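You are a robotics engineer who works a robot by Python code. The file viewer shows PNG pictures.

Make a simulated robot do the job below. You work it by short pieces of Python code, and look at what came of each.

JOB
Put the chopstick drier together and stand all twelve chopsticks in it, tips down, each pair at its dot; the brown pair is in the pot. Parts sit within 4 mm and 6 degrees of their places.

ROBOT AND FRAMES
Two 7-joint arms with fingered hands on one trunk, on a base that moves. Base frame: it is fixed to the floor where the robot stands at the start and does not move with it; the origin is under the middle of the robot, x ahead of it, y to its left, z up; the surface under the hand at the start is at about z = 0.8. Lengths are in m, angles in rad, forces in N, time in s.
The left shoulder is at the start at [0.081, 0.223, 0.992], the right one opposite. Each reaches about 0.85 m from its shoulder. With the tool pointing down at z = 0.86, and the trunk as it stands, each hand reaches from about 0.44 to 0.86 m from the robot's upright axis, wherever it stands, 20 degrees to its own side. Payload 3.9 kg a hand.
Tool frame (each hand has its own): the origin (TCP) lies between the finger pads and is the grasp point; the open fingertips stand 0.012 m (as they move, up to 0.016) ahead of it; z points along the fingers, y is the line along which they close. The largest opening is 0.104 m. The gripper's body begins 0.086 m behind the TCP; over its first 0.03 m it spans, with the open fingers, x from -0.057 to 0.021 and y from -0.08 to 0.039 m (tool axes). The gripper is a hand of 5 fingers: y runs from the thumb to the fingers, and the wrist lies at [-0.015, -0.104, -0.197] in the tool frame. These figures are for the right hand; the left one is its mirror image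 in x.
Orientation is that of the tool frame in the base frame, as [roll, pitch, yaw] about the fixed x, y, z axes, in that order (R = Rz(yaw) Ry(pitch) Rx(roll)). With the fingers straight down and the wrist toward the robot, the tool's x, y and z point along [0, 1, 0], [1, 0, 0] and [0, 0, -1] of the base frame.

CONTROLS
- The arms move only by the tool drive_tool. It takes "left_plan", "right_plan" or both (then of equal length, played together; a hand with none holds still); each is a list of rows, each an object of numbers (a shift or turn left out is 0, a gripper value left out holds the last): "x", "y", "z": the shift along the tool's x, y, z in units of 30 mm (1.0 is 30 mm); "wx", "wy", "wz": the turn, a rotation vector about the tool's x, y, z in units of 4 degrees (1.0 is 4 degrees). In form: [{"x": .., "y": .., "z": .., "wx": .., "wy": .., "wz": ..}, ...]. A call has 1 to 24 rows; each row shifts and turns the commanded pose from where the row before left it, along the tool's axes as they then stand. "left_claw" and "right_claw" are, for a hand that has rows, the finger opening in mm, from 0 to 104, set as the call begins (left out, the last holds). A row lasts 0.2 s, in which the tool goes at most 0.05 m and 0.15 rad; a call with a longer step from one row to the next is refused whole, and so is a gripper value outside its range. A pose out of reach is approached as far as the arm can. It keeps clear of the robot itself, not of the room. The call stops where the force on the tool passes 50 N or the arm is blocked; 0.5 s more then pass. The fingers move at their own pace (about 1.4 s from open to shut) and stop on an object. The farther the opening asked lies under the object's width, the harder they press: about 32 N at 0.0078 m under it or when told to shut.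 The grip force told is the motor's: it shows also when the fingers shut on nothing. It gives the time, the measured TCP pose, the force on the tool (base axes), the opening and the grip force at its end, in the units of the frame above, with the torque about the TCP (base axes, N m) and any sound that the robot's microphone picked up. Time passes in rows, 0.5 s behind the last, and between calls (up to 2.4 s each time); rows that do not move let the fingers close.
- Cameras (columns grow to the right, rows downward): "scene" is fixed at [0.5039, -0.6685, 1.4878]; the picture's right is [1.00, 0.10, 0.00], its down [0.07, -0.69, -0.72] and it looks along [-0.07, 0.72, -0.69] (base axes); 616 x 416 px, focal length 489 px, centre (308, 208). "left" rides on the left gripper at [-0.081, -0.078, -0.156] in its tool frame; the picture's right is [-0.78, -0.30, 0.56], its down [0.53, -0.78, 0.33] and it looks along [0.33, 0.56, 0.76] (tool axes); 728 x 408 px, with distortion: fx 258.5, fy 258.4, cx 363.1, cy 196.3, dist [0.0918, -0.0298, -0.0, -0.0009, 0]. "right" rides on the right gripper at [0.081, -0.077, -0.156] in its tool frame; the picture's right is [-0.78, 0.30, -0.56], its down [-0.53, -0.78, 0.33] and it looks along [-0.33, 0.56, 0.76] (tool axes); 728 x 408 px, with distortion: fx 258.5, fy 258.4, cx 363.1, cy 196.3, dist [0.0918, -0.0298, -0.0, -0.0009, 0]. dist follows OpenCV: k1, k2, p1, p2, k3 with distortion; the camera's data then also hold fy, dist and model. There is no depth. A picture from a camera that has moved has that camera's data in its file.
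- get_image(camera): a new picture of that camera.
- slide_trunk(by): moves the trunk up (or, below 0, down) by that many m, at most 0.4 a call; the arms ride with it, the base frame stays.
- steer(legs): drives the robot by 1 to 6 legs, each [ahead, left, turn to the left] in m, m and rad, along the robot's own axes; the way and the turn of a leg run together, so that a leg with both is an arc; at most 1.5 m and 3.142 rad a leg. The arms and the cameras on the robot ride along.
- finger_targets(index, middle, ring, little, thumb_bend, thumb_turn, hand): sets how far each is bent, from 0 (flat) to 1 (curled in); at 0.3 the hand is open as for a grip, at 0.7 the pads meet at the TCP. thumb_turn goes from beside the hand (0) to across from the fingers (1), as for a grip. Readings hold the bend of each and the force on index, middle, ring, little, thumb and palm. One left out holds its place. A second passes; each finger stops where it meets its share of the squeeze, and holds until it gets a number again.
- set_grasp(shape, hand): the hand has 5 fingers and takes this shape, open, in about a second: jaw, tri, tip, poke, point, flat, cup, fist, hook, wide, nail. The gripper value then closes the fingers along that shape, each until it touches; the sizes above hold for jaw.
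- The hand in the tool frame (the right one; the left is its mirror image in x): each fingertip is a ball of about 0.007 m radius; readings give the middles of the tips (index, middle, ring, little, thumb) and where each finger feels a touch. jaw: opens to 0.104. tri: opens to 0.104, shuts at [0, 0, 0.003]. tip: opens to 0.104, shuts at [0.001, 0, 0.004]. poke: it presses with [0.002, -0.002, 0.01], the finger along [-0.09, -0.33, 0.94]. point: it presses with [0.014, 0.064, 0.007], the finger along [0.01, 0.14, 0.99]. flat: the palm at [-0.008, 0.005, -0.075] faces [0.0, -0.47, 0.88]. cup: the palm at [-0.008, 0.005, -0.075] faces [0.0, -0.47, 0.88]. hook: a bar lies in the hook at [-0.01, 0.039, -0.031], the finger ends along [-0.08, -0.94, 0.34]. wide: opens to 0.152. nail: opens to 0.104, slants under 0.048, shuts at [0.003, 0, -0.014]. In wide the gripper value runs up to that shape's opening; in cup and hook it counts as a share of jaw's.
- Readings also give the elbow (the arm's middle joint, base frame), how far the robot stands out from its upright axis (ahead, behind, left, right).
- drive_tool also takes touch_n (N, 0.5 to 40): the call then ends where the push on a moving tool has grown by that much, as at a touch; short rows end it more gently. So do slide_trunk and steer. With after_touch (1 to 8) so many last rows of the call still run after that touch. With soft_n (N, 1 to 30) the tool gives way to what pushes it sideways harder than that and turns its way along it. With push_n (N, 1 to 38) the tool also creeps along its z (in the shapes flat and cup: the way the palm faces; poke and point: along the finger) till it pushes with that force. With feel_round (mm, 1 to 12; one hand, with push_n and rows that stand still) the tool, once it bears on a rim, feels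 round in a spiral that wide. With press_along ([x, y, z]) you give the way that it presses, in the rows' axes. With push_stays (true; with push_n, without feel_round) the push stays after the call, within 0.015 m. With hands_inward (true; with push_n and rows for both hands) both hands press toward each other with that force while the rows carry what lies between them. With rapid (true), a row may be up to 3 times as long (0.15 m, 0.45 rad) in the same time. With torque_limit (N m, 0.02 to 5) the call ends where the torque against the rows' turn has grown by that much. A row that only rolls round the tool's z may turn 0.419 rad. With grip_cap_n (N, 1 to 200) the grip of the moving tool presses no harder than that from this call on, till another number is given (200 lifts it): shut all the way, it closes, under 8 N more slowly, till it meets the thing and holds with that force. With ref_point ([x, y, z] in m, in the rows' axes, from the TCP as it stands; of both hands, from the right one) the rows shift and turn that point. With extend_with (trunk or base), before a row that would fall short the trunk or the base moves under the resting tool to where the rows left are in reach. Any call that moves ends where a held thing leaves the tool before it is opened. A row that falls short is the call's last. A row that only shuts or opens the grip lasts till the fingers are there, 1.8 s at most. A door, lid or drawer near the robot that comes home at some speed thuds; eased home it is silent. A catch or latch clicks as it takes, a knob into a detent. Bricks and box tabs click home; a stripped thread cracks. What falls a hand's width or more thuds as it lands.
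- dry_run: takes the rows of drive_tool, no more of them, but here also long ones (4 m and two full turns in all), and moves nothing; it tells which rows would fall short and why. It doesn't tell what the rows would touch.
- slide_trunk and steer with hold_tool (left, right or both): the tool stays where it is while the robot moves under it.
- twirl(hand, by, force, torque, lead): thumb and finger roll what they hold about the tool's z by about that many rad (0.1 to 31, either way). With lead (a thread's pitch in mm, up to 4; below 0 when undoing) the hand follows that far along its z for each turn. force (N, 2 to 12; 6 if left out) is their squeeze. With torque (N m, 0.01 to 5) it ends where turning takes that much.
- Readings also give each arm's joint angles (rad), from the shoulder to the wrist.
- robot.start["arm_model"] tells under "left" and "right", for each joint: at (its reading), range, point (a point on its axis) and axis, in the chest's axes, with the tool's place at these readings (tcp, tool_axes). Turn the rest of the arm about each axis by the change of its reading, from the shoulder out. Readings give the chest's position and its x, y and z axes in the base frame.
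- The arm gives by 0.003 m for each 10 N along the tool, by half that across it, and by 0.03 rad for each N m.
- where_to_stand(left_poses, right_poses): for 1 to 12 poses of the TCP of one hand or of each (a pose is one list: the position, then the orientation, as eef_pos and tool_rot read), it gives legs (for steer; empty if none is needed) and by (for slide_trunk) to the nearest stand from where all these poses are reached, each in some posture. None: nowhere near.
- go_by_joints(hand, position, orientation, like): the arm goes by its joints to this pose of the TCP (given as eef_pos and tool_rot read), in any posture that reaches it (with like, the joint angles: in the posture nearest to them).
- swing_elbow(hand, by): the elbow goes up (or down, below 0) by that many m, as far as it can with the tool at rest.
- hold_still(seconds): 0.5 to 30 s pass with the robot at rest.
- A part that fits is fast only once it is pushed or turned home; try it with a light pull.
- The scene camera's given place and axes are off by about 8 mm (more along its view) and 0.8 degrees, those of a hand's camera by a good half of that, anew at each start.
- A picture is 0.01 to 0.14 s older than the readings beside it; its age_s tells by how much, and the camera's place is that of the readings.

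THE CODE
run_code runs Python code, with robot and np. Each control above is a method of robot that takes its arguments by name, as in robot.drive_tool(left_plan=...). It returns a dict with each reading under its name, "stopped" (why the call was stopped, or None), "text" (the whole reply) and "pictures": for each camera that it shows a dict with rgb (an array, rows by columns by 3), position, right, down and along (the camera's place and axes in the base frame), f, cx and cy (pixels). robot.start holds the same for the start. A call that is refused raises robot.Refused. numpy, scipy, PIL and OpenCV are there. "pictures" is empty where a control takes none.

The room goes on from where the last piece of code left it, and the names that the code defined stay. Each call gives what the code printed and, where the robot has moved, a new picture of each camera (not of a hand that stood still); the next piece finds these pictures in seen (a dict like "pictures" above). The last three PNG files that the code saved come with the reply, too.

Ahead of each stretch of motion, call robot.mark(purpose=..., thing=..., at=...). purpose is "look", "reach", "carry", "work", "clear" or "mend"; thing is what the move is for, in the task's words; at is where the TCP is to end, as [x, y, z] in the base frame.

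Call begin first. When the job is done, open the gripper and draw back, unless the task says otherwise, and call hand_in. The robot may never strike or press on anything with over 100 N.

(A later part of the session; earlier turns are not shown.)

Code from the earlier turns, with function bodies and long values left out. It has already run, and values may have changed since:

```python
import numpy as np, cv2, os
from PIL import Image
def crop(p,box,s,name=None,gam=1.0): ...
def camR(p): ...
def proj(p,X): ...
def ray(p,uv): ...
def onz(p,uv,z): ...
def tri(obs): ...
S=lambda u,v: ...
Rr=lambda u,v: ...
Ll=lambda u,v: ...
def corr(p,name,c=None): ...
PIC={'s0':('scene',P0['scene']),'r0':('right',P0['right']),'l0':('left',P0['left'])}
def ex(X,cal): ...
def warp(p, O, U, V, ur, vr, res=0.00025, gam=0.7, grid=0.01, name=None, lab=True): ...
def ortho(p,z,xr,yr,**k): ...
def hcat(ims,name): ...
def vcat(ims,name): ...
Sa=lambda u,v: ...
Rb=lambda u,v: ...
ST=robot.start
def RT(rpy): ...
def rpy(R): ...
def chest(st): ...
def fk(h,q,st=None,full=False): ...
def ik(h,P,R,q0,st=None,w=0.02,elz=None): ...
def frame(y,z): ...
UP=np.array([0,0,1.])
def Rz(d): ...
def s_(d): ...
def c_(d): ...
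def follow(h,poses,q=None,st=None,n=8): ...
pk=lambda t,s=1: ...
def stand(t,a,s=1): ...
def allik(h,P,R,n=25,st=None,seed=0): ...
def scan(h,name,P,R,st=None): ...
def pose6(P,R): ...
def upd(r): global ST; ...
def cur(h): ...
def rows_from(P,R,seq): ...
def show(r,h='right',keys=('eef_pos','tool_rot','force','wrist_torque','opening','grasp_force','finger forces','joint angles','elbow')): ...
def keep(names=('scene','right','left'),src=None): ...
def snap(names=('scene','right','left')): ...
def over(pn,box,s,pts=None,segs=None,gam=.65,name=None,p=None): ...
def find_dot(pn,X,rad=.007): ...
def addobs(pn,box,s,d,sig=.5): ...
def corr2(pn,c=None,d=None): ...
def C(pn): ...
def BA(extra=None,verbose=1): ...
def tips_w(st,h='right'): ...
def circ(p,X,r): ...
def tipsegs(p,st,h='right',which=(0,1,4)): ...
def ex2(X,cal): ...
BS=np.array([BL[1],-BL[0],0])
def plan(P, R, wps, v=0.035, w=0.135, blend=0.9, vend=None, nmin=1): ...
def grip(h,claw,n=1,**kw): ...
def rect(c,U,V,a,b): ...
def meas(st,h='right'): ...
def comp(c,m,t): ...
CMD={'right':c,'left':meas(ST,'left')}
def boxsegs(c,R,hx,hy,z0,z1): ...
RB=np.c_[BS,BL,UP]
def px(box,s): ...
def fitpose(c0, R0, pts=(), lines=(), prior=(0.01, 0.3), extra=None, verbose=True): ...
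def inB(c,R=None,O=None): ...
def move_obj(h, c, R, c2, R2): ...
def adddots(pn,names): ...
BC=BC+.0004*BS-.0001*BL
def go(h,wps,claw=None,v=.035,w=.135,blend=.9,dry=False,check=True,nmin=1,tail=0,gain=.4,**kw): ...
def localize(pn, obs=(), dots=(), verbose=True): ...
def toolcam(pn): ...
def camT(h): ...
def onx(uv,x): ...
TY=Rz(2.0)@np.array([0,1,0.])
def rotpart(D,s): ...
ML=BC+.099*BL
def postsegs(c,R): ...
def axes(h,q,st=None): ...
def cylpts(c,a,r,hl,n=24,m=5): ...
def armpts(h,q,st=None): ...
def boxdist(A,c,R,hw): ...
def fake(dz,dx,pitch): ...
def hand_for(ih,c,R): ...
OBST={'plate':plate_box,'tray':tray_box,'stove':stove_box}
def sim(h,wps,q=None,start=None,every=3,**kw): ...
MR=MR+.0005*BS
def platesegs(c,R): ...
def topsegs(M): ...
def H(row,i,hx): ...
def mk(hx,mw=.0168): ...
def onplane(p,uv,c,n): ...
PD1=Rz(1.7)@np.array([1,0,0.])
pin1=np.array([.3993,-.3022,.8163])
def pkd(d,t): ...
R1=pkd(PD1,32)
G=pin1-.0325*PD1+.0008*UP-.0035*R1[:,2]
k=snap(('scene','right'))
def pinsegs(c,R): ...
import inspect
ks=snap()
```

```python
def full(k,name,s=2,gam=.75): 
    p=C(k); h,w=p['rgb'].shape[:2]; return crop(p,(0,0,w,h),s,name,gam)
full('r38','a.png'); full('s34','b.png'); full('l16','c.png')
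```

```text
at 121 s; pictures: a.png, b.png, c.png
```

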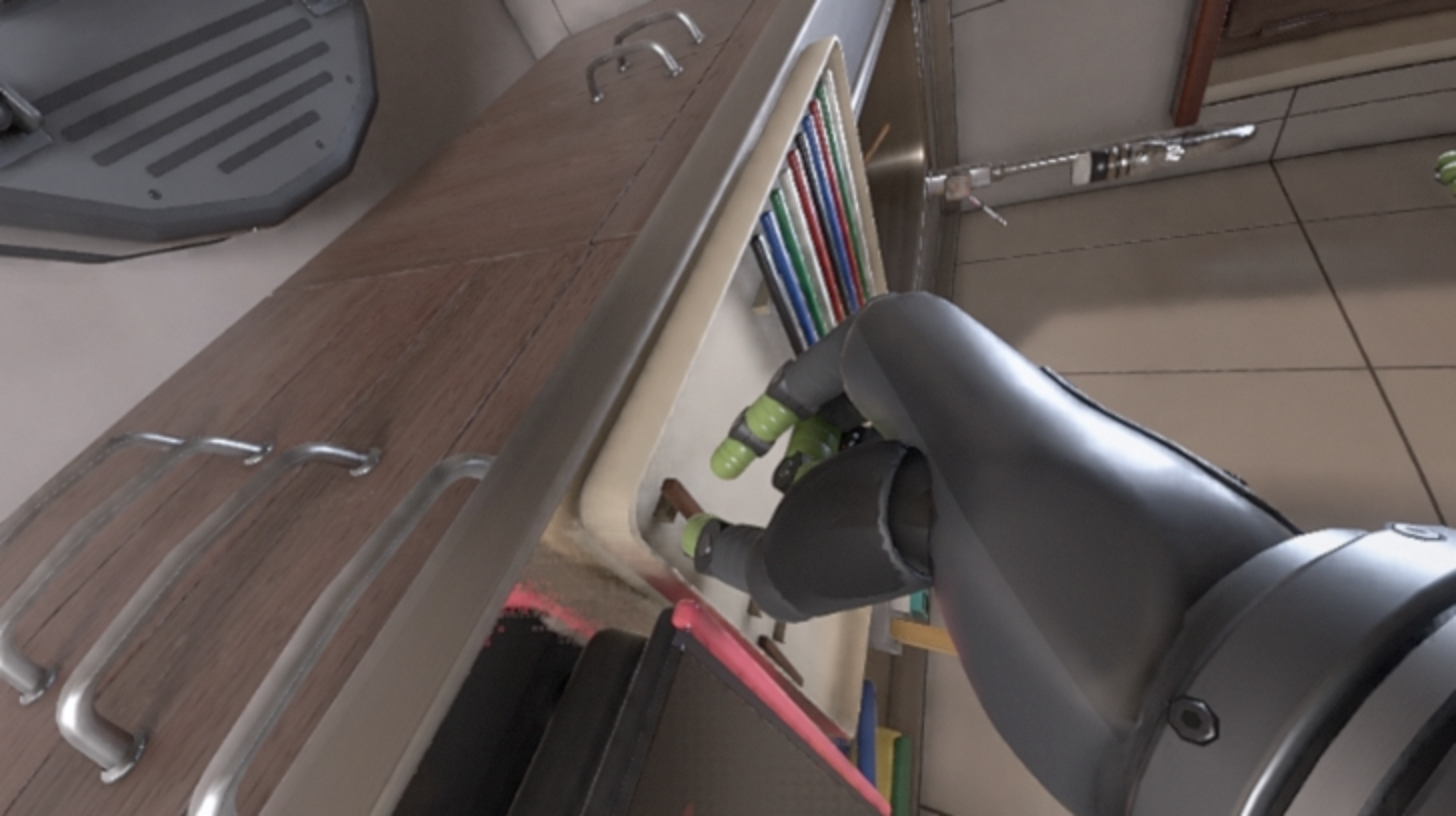

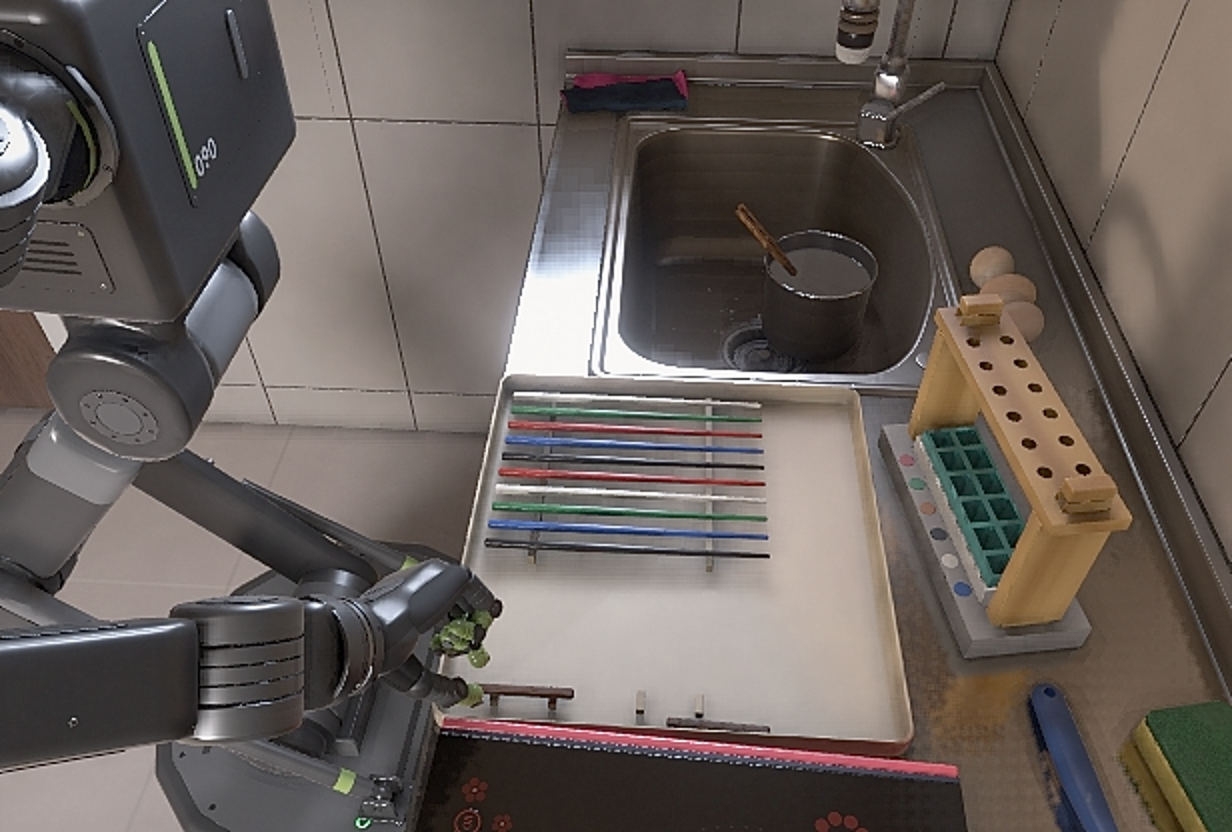

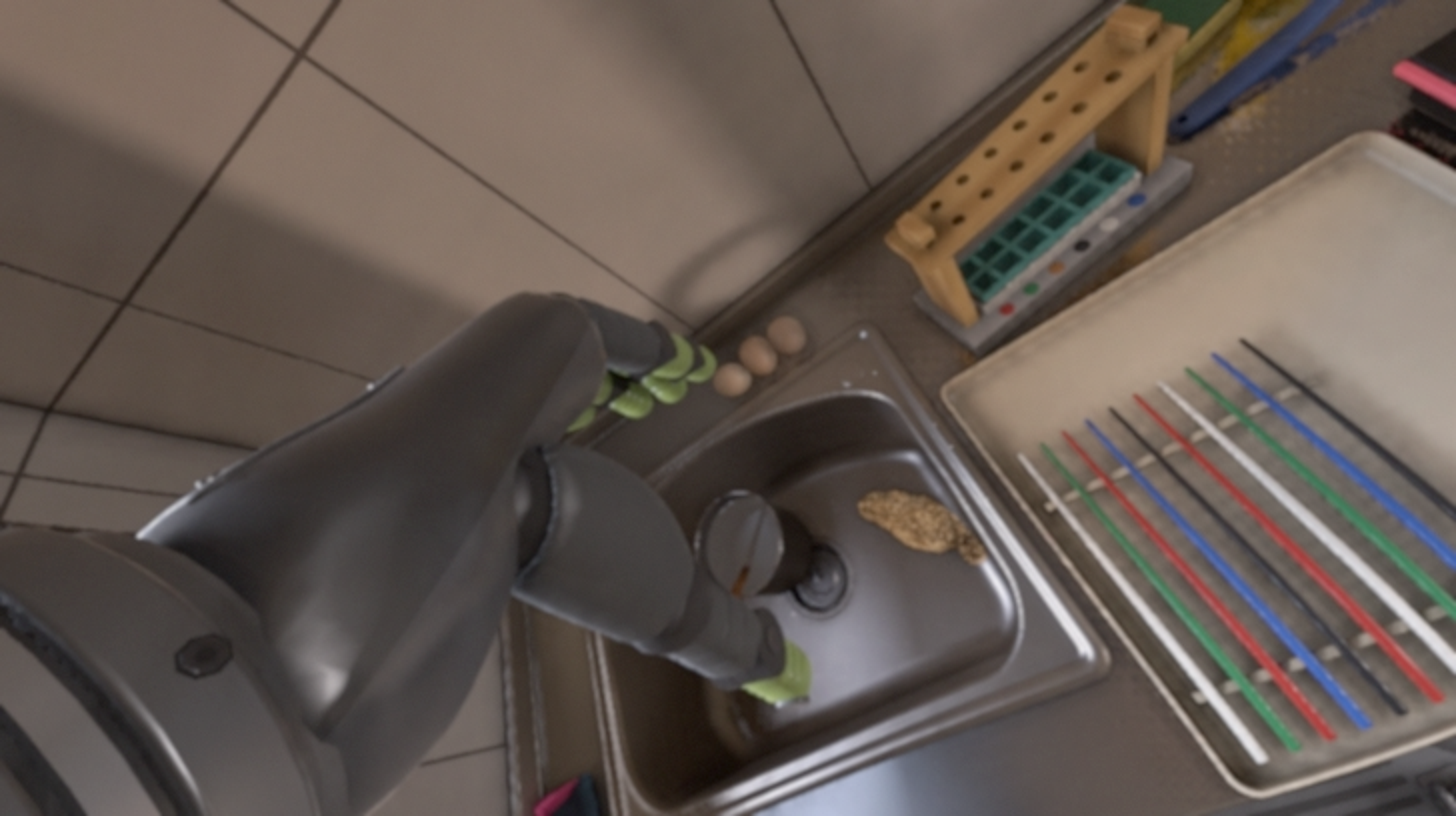

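```python
G1=G+0.001*TY
robot.mark(purpose='reach',thing='pin',at=list(G1))
r=go('right',[(G1,R1,.008)],touch_n=3,blend=.5)
ks=snap(('scene','right'))
PR1=frame(np.cross(UP,PD1),UP)
a=over(ks[1],(300,200,400,310),8,segs=pinsegs(pin1,PR1)+tipsegs(C(ks[1]),ST,which=(0,4)))
b=over(ks[0],(200,300,310,380),8,segs=pinsegs(pin1,PR1)+tipsegs(C(ks[0]),ST,which=(0,4)))
hcat([a,b]).save('a.png') if True else None
print(tips_w(ST)[[0,4]])
```

```text
t 122.4 rows 4 stopped:  | at [ 0.3658 -0.2997  0.8208] err mm [0.9 2.5 0.7] deg [-0.13  0.25  0.2 ] F [-0.6, -0.2, 0.7] open 0.0137 ff [0.1, 0.1, 0.1, 0.0, 0.8, 0.0] q [ 0.98  1.62 -1.7   2.18  2.02 -0.26 -1.9 ] elbow [0.0831, -0.5516, 1.1758]
kept ['s35', 'r39']
Traceback (most recent call last):
  File "code94", line 9, in <module>
    hcat([a,b]).save('a.png') if True else None
    ~~~~^^^^^^^
TypeError: hcat() missing 1 required positional argument: 'name'
at 122 s; pictures: scene, right
```

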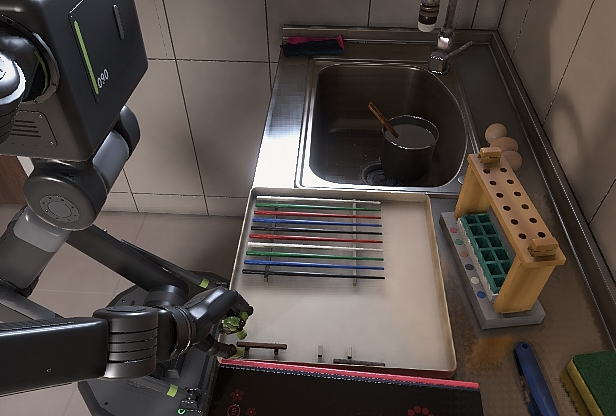

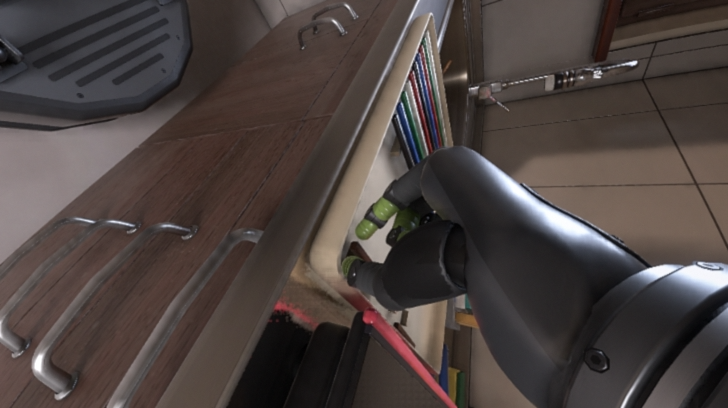

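```python
hcat([a,b],'a.png'); print(tips_w(ST)[[0,4]]); print(ST['text'])
```

```text
[[ 0.3668 -0.2859  0.8175]
 [ 0.3672 -0.314   0.8188]]
time: 122.4
left_eef_pos: [0.5079, 0.1199, 1.2118]
left_tool_rot: [-3.139, -0.001, 1.571]
left_force: [0.0, -0.3, 0.4]
left_wrist_torque: [-0.01, 0.02, 0.02]
left_opening: 0.1038
left_grasp_force: 0.0
left_shape: jaw
left_bend: [0.3, 0.3, 0.3, 0.3, 0.3, 0.97]
left_finger forces: [0.1, 0.1, 0.0, 0.1, 0.1, 0.0]
left_fingertips: [[-0.0062, 0.0577, 0.0033], [0.011, 0.0588, 0.0046], [0.0281, 0.0596, 0.0003], [0.044, 0.057, -0.0188], [-0.0005, -0.0587, 0.0021]]
left_joint angles: [1.724, 0.534, -0.935, 1.873, 1.211, -2.009, 1.112]
left_elbow: [0.3674, 0.3752, 1.2288]
right_eef_pos: [0.3658, -0.2997, 0.8208]
right_tool_rot: [-3.139, 0.554, -3.107]
right_force: [-0.6, -0.2, 0.7]
right_wrist_torque: [-0.03, -0.01, -0.04]
right_opening: 0.0137
right_grasp_force: 0.0
right_shape: tip
right_bend: [0.64, 0.93, 0.95, 0.96, 0.66, 1.0]
right_finger forces: [0.1, 0.1, 0.1, 0.0, 0.8, 0.0]
right_fingertips: [[0.0005, 0.0138, 0.0035], [-0.0085, -0.0041, -0.047], [-0.0247, -0.0071, -0.0551], [-0.0355, -0.0075, -0.0616], [0.0003, -0.0143, 0.0022]]
right_touch: [-, -, -, -, [0.0021, -0.0283, -0.0068]]
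right_joint angles: [0.981, 1.616, -1.696, 2.18, 2.023, -0.258, -1.895]
right_elbow: [0.0831, -0.5516, 1.1758]
right joints allow a turn about the tool's z of: [0.175, -3.491]
trunk travel left (down, up): [-0.298, 0.094]
robot x, y, heading: [0.0577, -0.0031, 0.004]
stands out: [0.525, 0.369, 0.45, 0.619]
chest position: [0.0388, -0.0009, 1.1835]
chest axes: [[0.9994, 0.0, -0.0336], [0.0, 1.0, 0.0011], [0.0336, -0.0011, 0.9994]]
at 122 s; pictures: a.png
```

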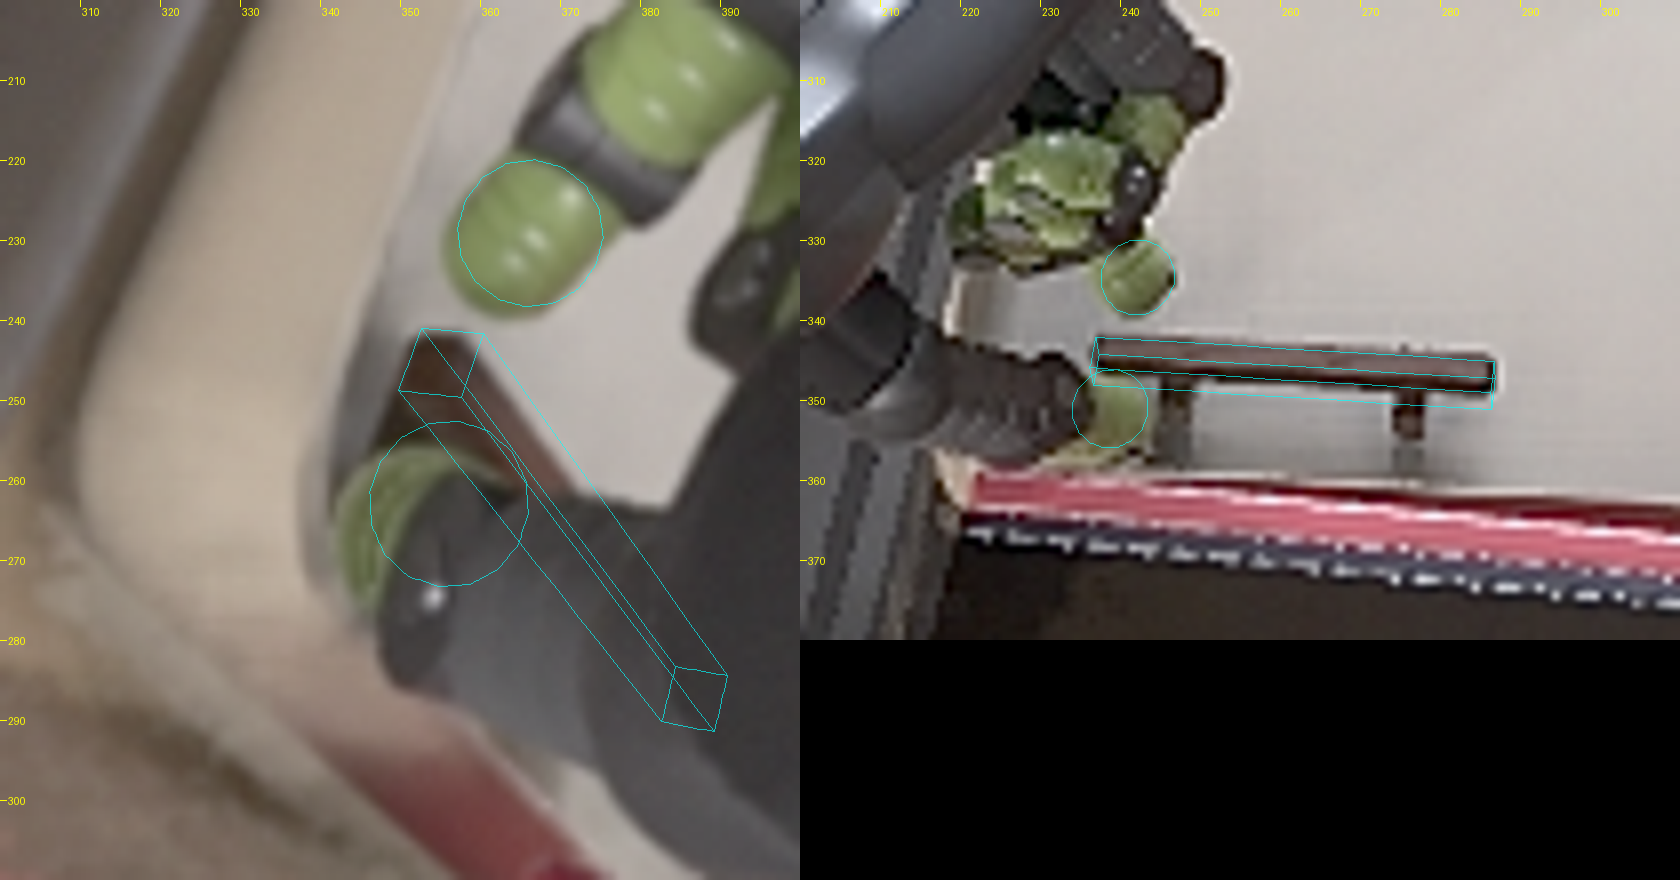

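```python
P,R=CMD['right']
r=go('right',[(P+np.array([0.0005,-0.0012,-0.0006]),R,.001)],claw=0,grip_cap_n=10,blend=.3,tail=2,check=False)
print(r['right_fingertips'][0],r['right_fingertips'][4],r.get('right_touch'),r['right_grasp_force'])
ks=snap(('scene','right'))
a=over(ks[1],(300,200,400,310),8,segs=pinsegs(pin1,PR1)+tipsegs(C(ks[1]),ST,which=(0,4)))
b=over(ks[0],(200,300,310,380),8,segs=pinsegs(pin1,PR1)+tipsegs(C(ks[0]),ST,which=(0,4)))
hcat([a,b],'a.png'); print(tips_w(ST)[[0,4]])
```

```text
t 124.4 rows 4 stopped:  | at [ 0.3665 -0.3029  0.819 ] err mm [ 0.7 -0.5 -0.8] deg [ 0.03 -0.36 -0.05] F [0.3, 0.1, -0.3] open 0.0022 ff [9.8, 0.1, 0.0, 0.1, 9.6, 0.0] q [ 0.98  1.62 -1.7   2.17  2.07 -0.25 -1.95] elbow [0.0815, -0.5498, 1.1763]
[0.0021, 0.009, 0.0037] [-0.0002, -0.0082, 0.0025] [[0.0017, 0.0043, 0.0038], None, None, None, [0.0009, -0.0018, 0.0027]] 9.6
kept ['s36', 'r40']
[[ 0.3664 -0.2939  0.8147]
 [ 0.3683 -0.3111  0.817 ]]
at 124 s; pictures: scene, right, a.png
```

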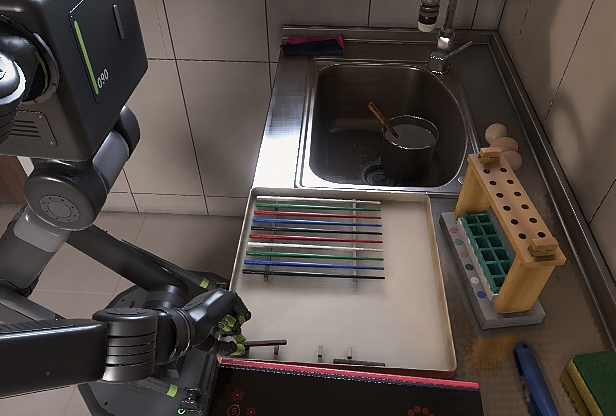

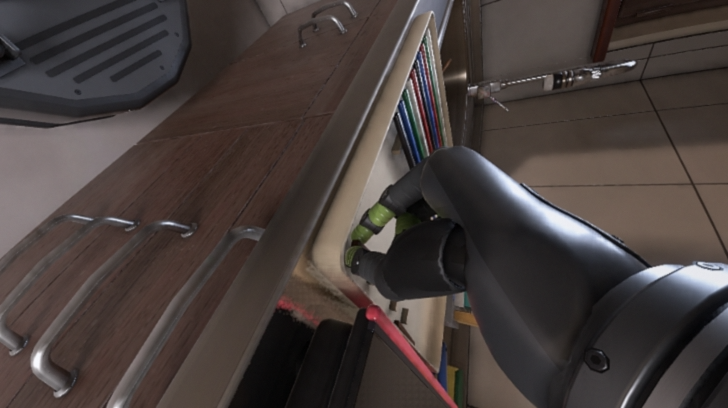

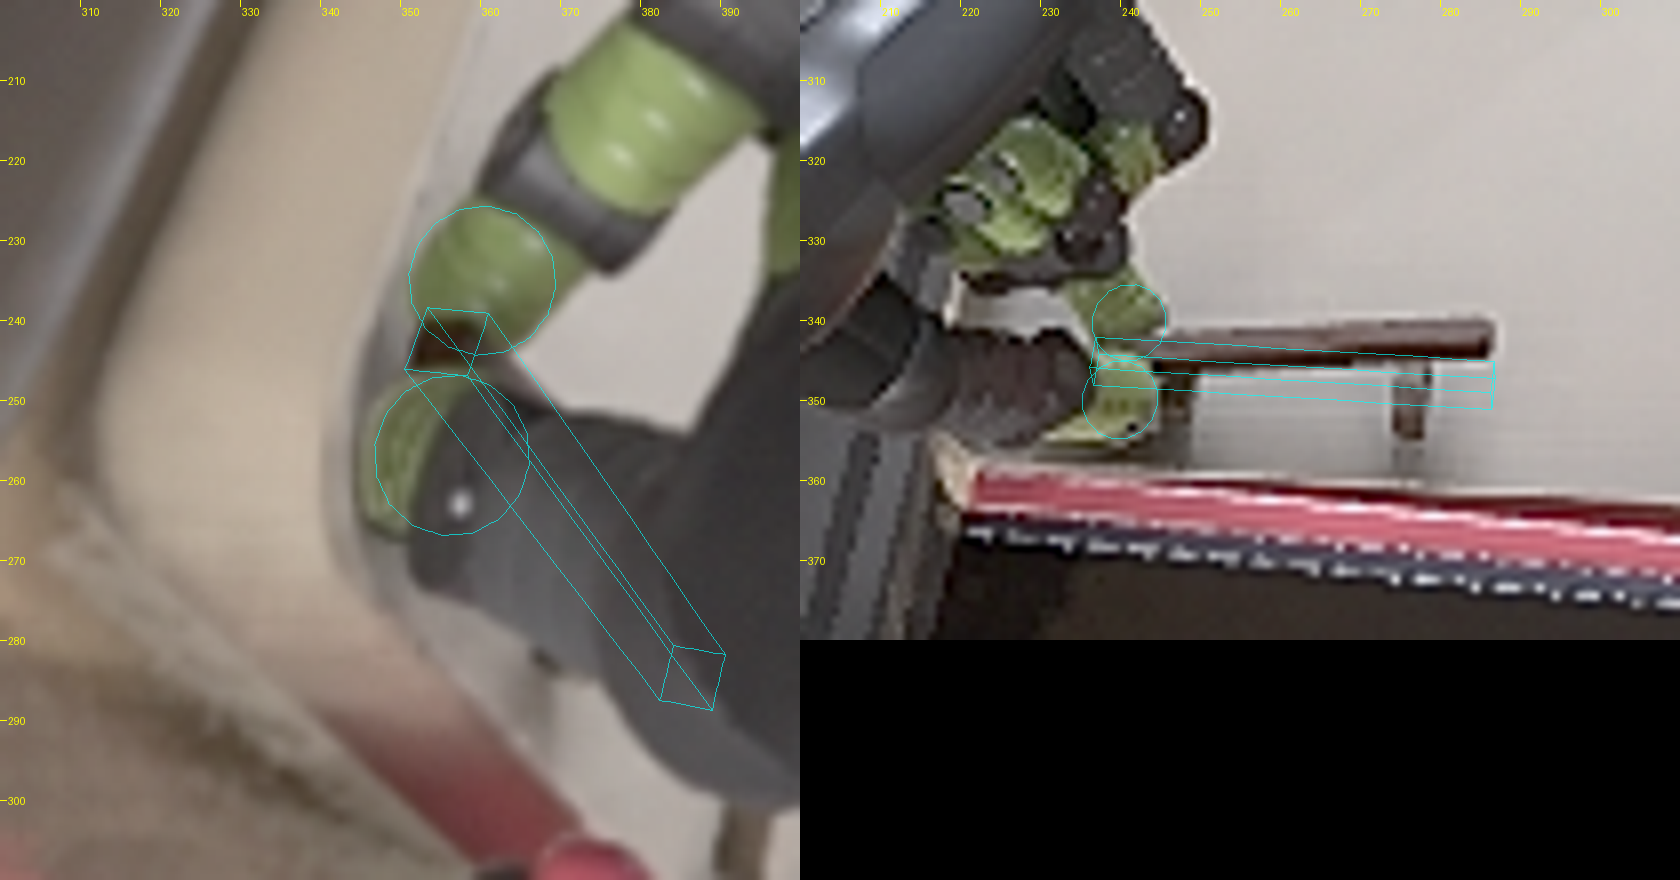

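```python
OBST.pop('plate',None)
f=px((200,300,310,380),8)
ps=C('s36')
# far end of pin in scene picture
fe=onz(ps,f(1490-800,340),0.8163); print(fe)
T=tips_w(ST); mid=(T[0]+T[4])/2; d=fe-mid; print(mid,np.degrees(np.arctan2(d[1],d[0])),np.linalg.norm(d))
d[2]=0; d/=np.linalg.norm(d); fe[2]=.8163
cP=fe-.0375*d; RP=frame(np.cross(UP,d),UP)
P,R=CMD['right']; IH=(R.T@(cP-P),R.T@RP); print(IH)
HL=ML*[1,1,0]+UP*(BC[2]+.136+.0032); HR=MR*[1,1,0]+UP*(BC[2]+.136+.0032); print(HL,HR)
hov=hand_for(IH,HL-BS*(.0375+.028+.008)+UP*.002,RB); print(hov[0],rpy(hov[1]))
fin=hand_for(IH,HL,RB)
wps=[(P+UP*.035,R,.018),(P+np.array([.06,.06,.13]),R),(hov[0]-BS*.04+UP*.005,hov[1]),(hov[0],hov[1],.018)]
sim('right',wps+[fin])
```

```text
[ 0.435  -0.2918  0.8163]
[ 0.3673 -0.3025  0.8159] 8.96810703906798 0.06850876433017983
(array([-0.0255,  0.004 ,  0.0197]), array([[-0.841 ,  0.1059, -0.5305],
       [ 0.1254,  0.9921, -0.0007],
       [ 0.5263, -0.0672, -0.8477]]))
[ 0.7392 -0.0115  0.9685] [ 0.7791 -0.2057  0.9685]
[ 0.6355 -0.0323  0.9737] [-3.1407  0.5592 -3.0684]
0 [ 0.99  1.62 -1.69  2.18  2.06 -0.27 -1.92] el [ 0.08 -0.55  1.18] wr [ 0.28 -0.41  1.  ] err 0.000
3 [ 1.06  1.65 -1.55  2.27  1.82 -0.41 -1.55] el [ 0.07 -0.55  1.19] wr [ 0.3  -0.39  1.06] err 0.000
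6 [ 1.22  1.47 -1.39  2.29  1.61 -0.63 -1.09] el [ 0.13 -0.55  1.17] wr [ 0.35 -0.34  1.12] err 0.000
9 [ 1.3   1.12 -1.38  2.14  1.43 -0.75 -0.81] el [ 0.23 -0.51  1.14] wr [ 0.41 -0.27  1.14] err 0.000
12 [ 1.37  0.8  -1.38  1.89  1.38 -0.81 -0.75] el [ 0.31 -0.45  1.13] wr [ 0.48 -0.19  1.15] err 0.000
15 [ 1.4   0.59 -1.38  1.61  1.44 -0.83 -0.85] el [ 0.36 -0.39  1.13] wr [ 0.54 -0.15  1.15] err 0.000
18 [ 1.41  0.38 -1.33  1.18  1.59 -0.86 -1.15] el [ 0.38 -0.33  1.13] wr [ 0.61 -0.13  1.15] err 0.000
19 [ 1.41  0.35 -1.32  1.12  1.61 -0.87 -1.19] el [ 0.39 -0.32  1.13] wr [ 0.62 -0.13  1.15] err 0.000
rows 20 max step 0.20 {'tray': np.float64(0.151), 'stove': np.float64(0.085)}
at 124 s; pictures: none, as the robot has not moved
```

```python
robot.mark(purpose='carry',thing='pin',at=list(fin[0]))
r=go('right',wps)
ks=snap()
cP2,RP2=CMD['right'][0]+CMD['right'][1]@IH[0],CMD['right'][1]@IH[1]
def auto(k,X,hw=50,hh=40,s=8,**kw):
    u,v=proj(C(k),X)[0]; box=(int(u-hw),int(v-hh),int(u+hw),int(v+hh)); print(k,box,s); return over(k,box,s,**kw),px(box,s)
def tenonsegs(M):
    O=M*[1,1,0]+UP*BC[2]
    return boxsegs(O,RB,.016,.007,.136,.156)
sg=pinsegs(cP2,RP2)+tenonsegs(ML)
ims=[auto(k,cP2+BS*.02,segs=sg,s=6,hw=45,hh=45) for k in ks]
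hcat([i[0] for i in ims],'a.png')
```

```text
t 129.1 rows 18 stopped:  | at [ 0.637  -0.0316  0.9741] err mm [1.5 0.7 0.4] deg [-0.07 -0.16 -0.37] F [-1.0, -0.1, 0.0] open 0.0001 ff [9.4, 0.0, 0.0, 0.0, 9.3, 0.0] q [ 1.42  0.56 -1.4   1.56  1.46 -0.81 -0.87] elbow [0.3625, -0.3793, 1.1349]
kept ['s37', 'r41', 'l17']
s37 (412, 114, 502, 204) 6
r41 (336, 222, 426, 312) 6
l17 (438, 87, 528, 177) 6
at 129 s; pictures: scene, right, a.png
```

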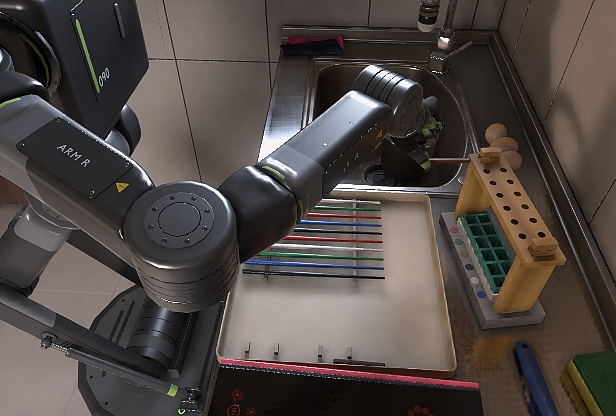

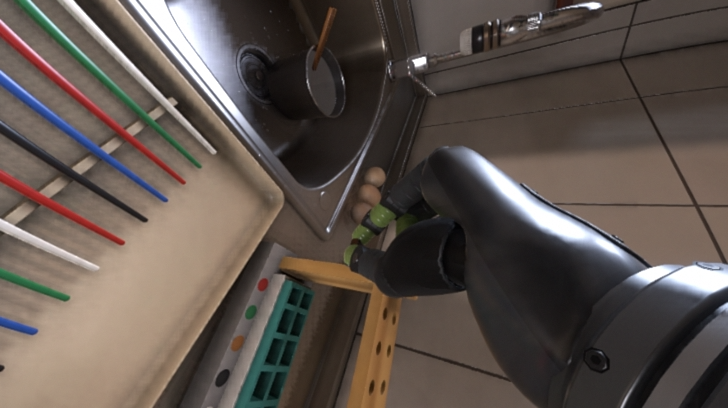

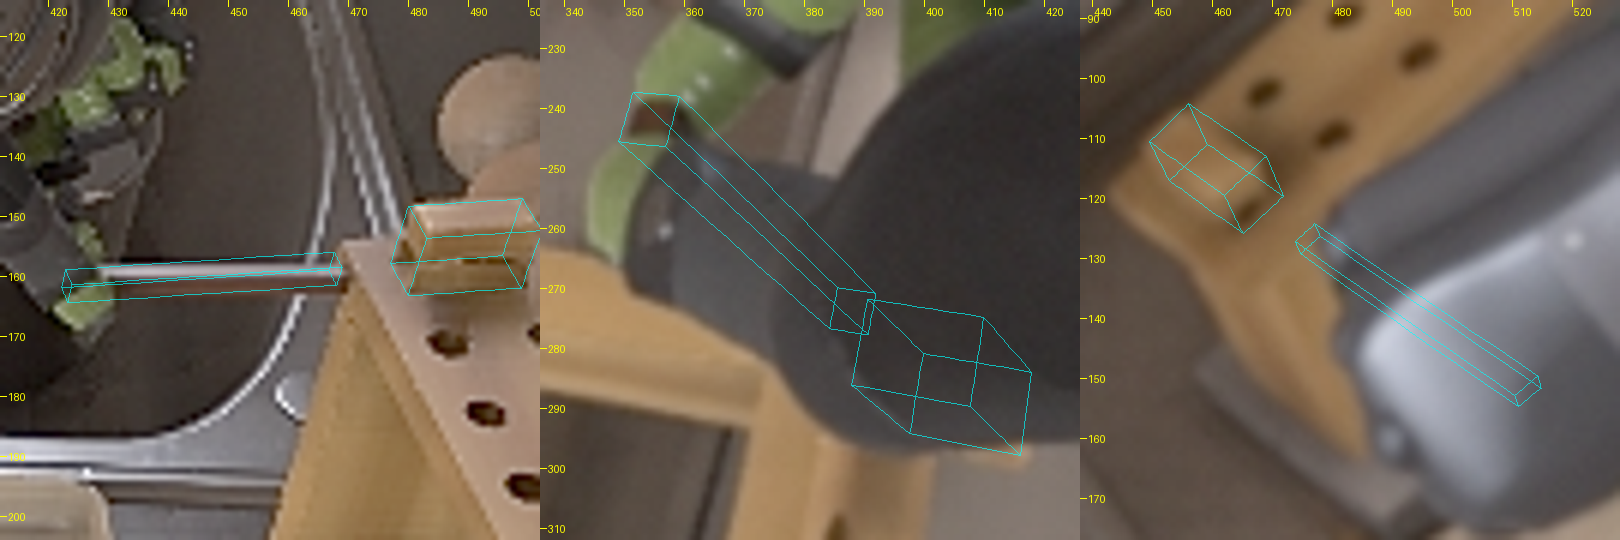

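```python
print(ST['right_fingertips'],ST.get('right_touch'),ST['right_bend'])
a=over('s37',(410,135,510,185),16,name='a.png',gam=.55)
b=over('r41',(335,220,395,275),14,name='b.png',gam=.5)
c=over('l17',(440,90,520,160),12,name='c.png',gam=.6)
```

```text
[[0.0016, 0.0093, 0.0046], [-0.0085, -0.002, -0.059], [-0.0248, -0.0039, -0.0661], [-0.0366, -0.0046, -0.0698], [0.0009, -0.0069, 0.0027]] [[0.0012, 0.0045, 0.0044], None, None, None, [0.0017, -0.0019, 0.0029]] [0.66, 1.0, 1.0, 1.0, 0.7, 1.0]
at 129 s; pictures: a.png, b.png, c.png
```

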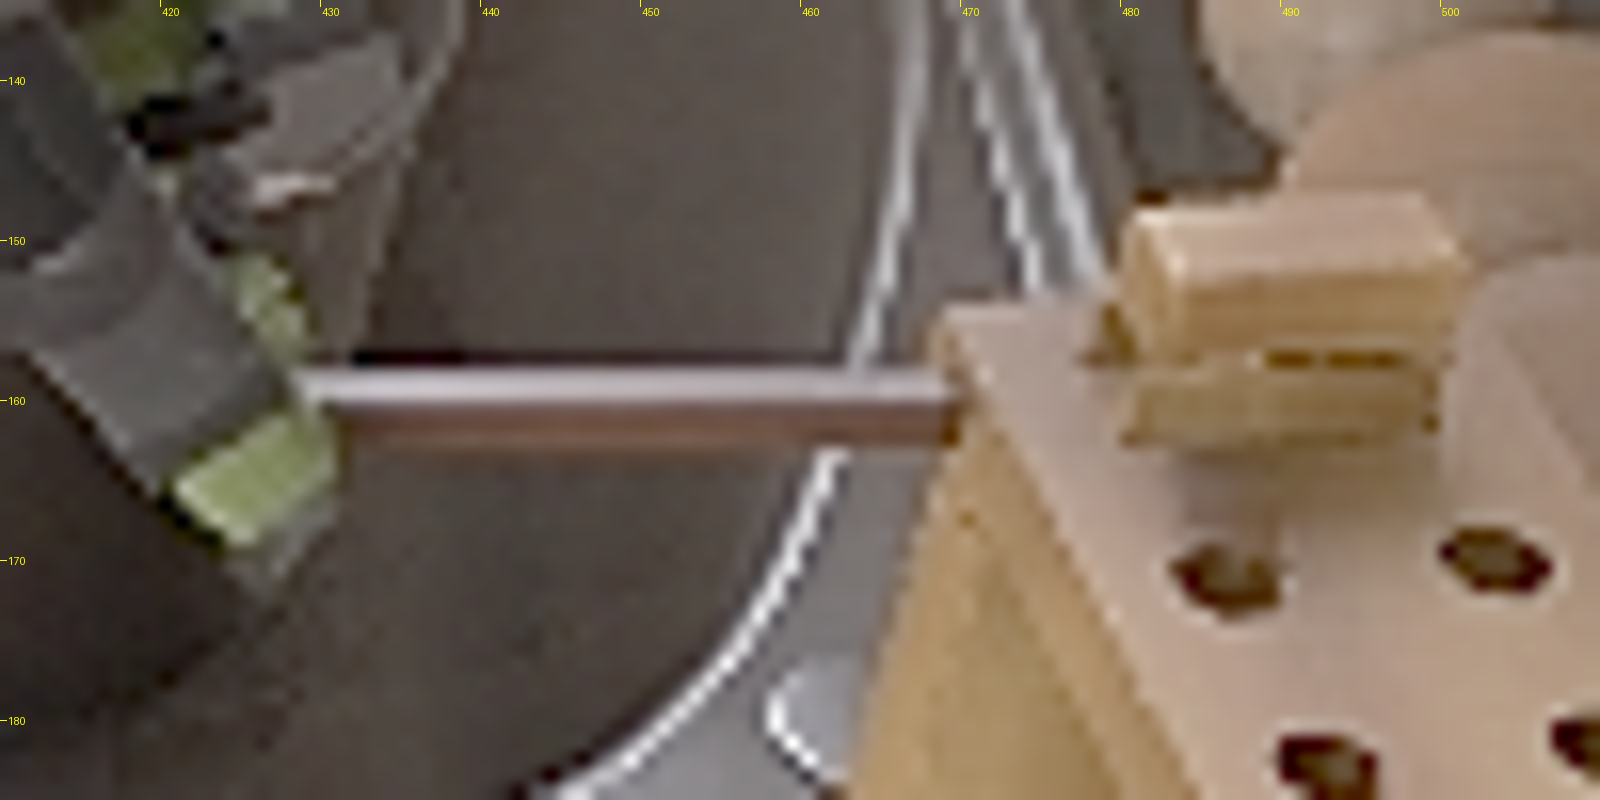

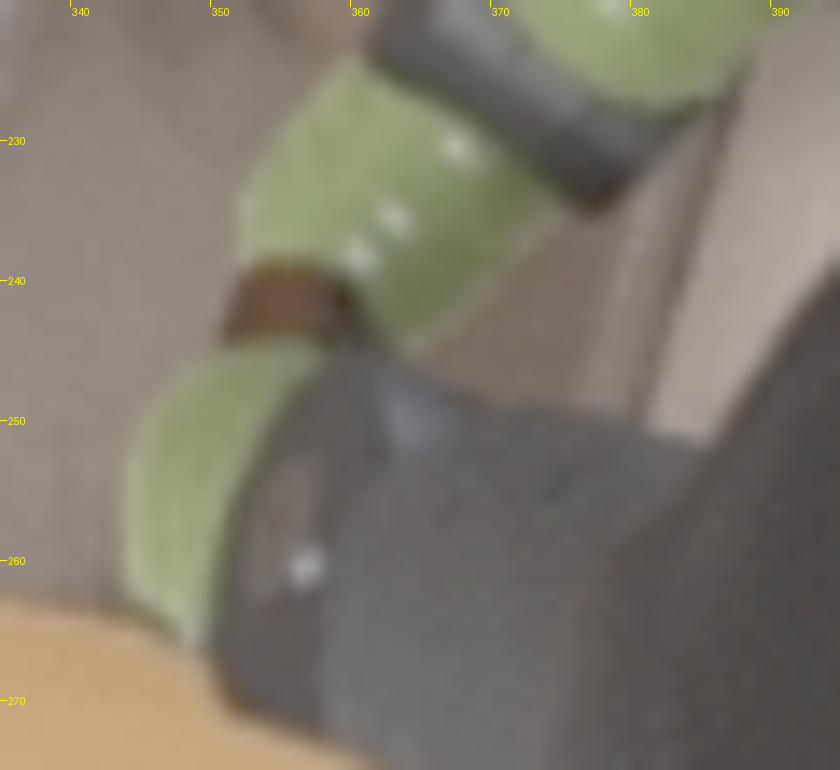

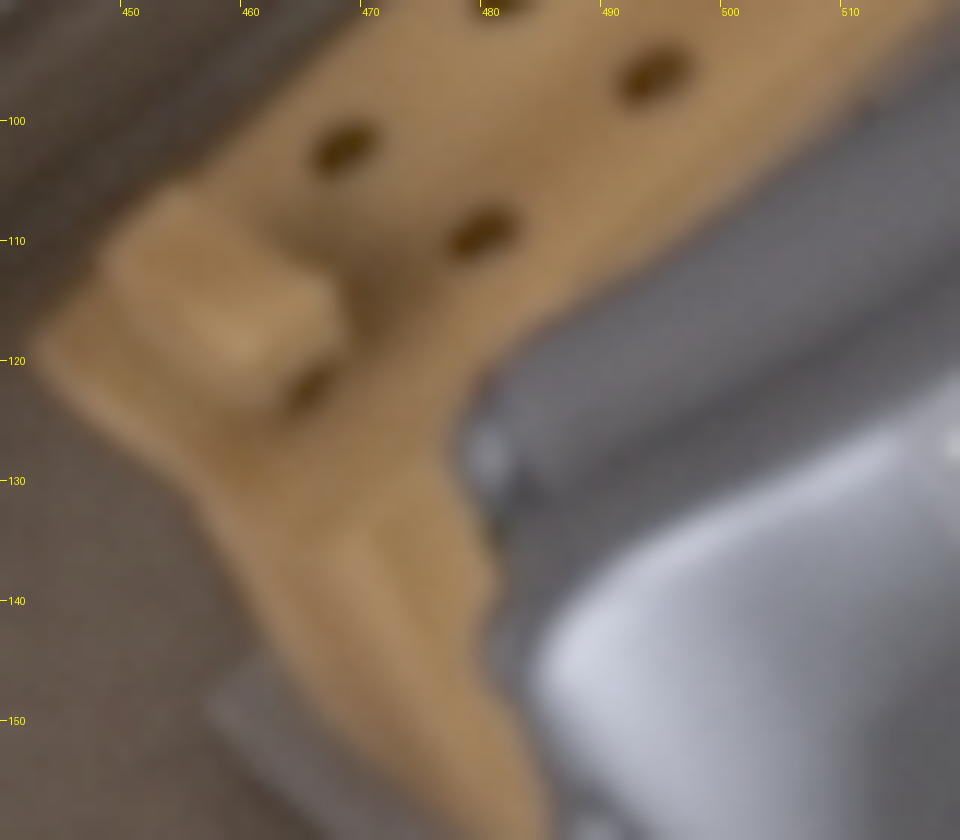

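```python
print(sorted(PIC.keys()))
a=over('r41',(270,0,370,125),7,gam=.55)
b=over('s37',(355,90,445,185),9,gam=.55)
hcat([a,b],'a.png')
X=np.array([.60,.33,.78])
ims=[auto(k,X,hw=45,hh=55,s=6,gam=.55)[0] for k in ('l1','l2','l17')]
hcat(ims,'b.png')
ims=[auto(k,X,hw=45,hh=55,s=6,gam=.55)[0] for k in ('r18','r25','r31')]
hcat(ims,'c.png')
```

```text
['l0', 'l1', 'l10', 'l11', 'l12', 'l13', 'l14', 'l15', 'l16', 'l17', 'l2', 'l3', 'l4', 'l5', 'l6', 'l7', 'l8', 'l9', 'r0', 'r1', 'r10', 'r11', 'r12', 'r13', 'r14', 'r15', 'r16', 'r17', 'r18', 'r19', 'r2', 'r20', 'r21', 'r22', 'r23', 'r24', 'r25', 'r26', 'r27', 'r28', 'r29', 'r3', 'r30', 'r31', 'r32', 'r33', 'r34', 'r35', 'r36', 'r37', 'r38', 'r39', 'r4', 'r40', 'r41', 'r5', 'r6', 'r7', 'r8', 'r9', 's0', 's1', 's10', 's11', 's12', 's13', 's14', 's15', 's16', 's17', 's18', 's19', 's2', 's20', 's21', 's22', 's23', 's24', 's25', 's26', 's27', 's28', 's29', 's3', 's30', 's31', 's32', 's33', 's34', 's35', 's36', 's37', 's4', 's5', 's6', 's7', 's8', 's9']
l1 (319, 204, 409, 314) 6
l2 (327, 228, 417, 338) 6
l17 (339, 228, 429, 338) 6
r18 (393, 27, 483, 137) 6
r25 (391, 37, 481, 147) 6
r31 (412, 38, 502, 148) 6
at 129 s; pictures: a.png, b.png, c.png
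```

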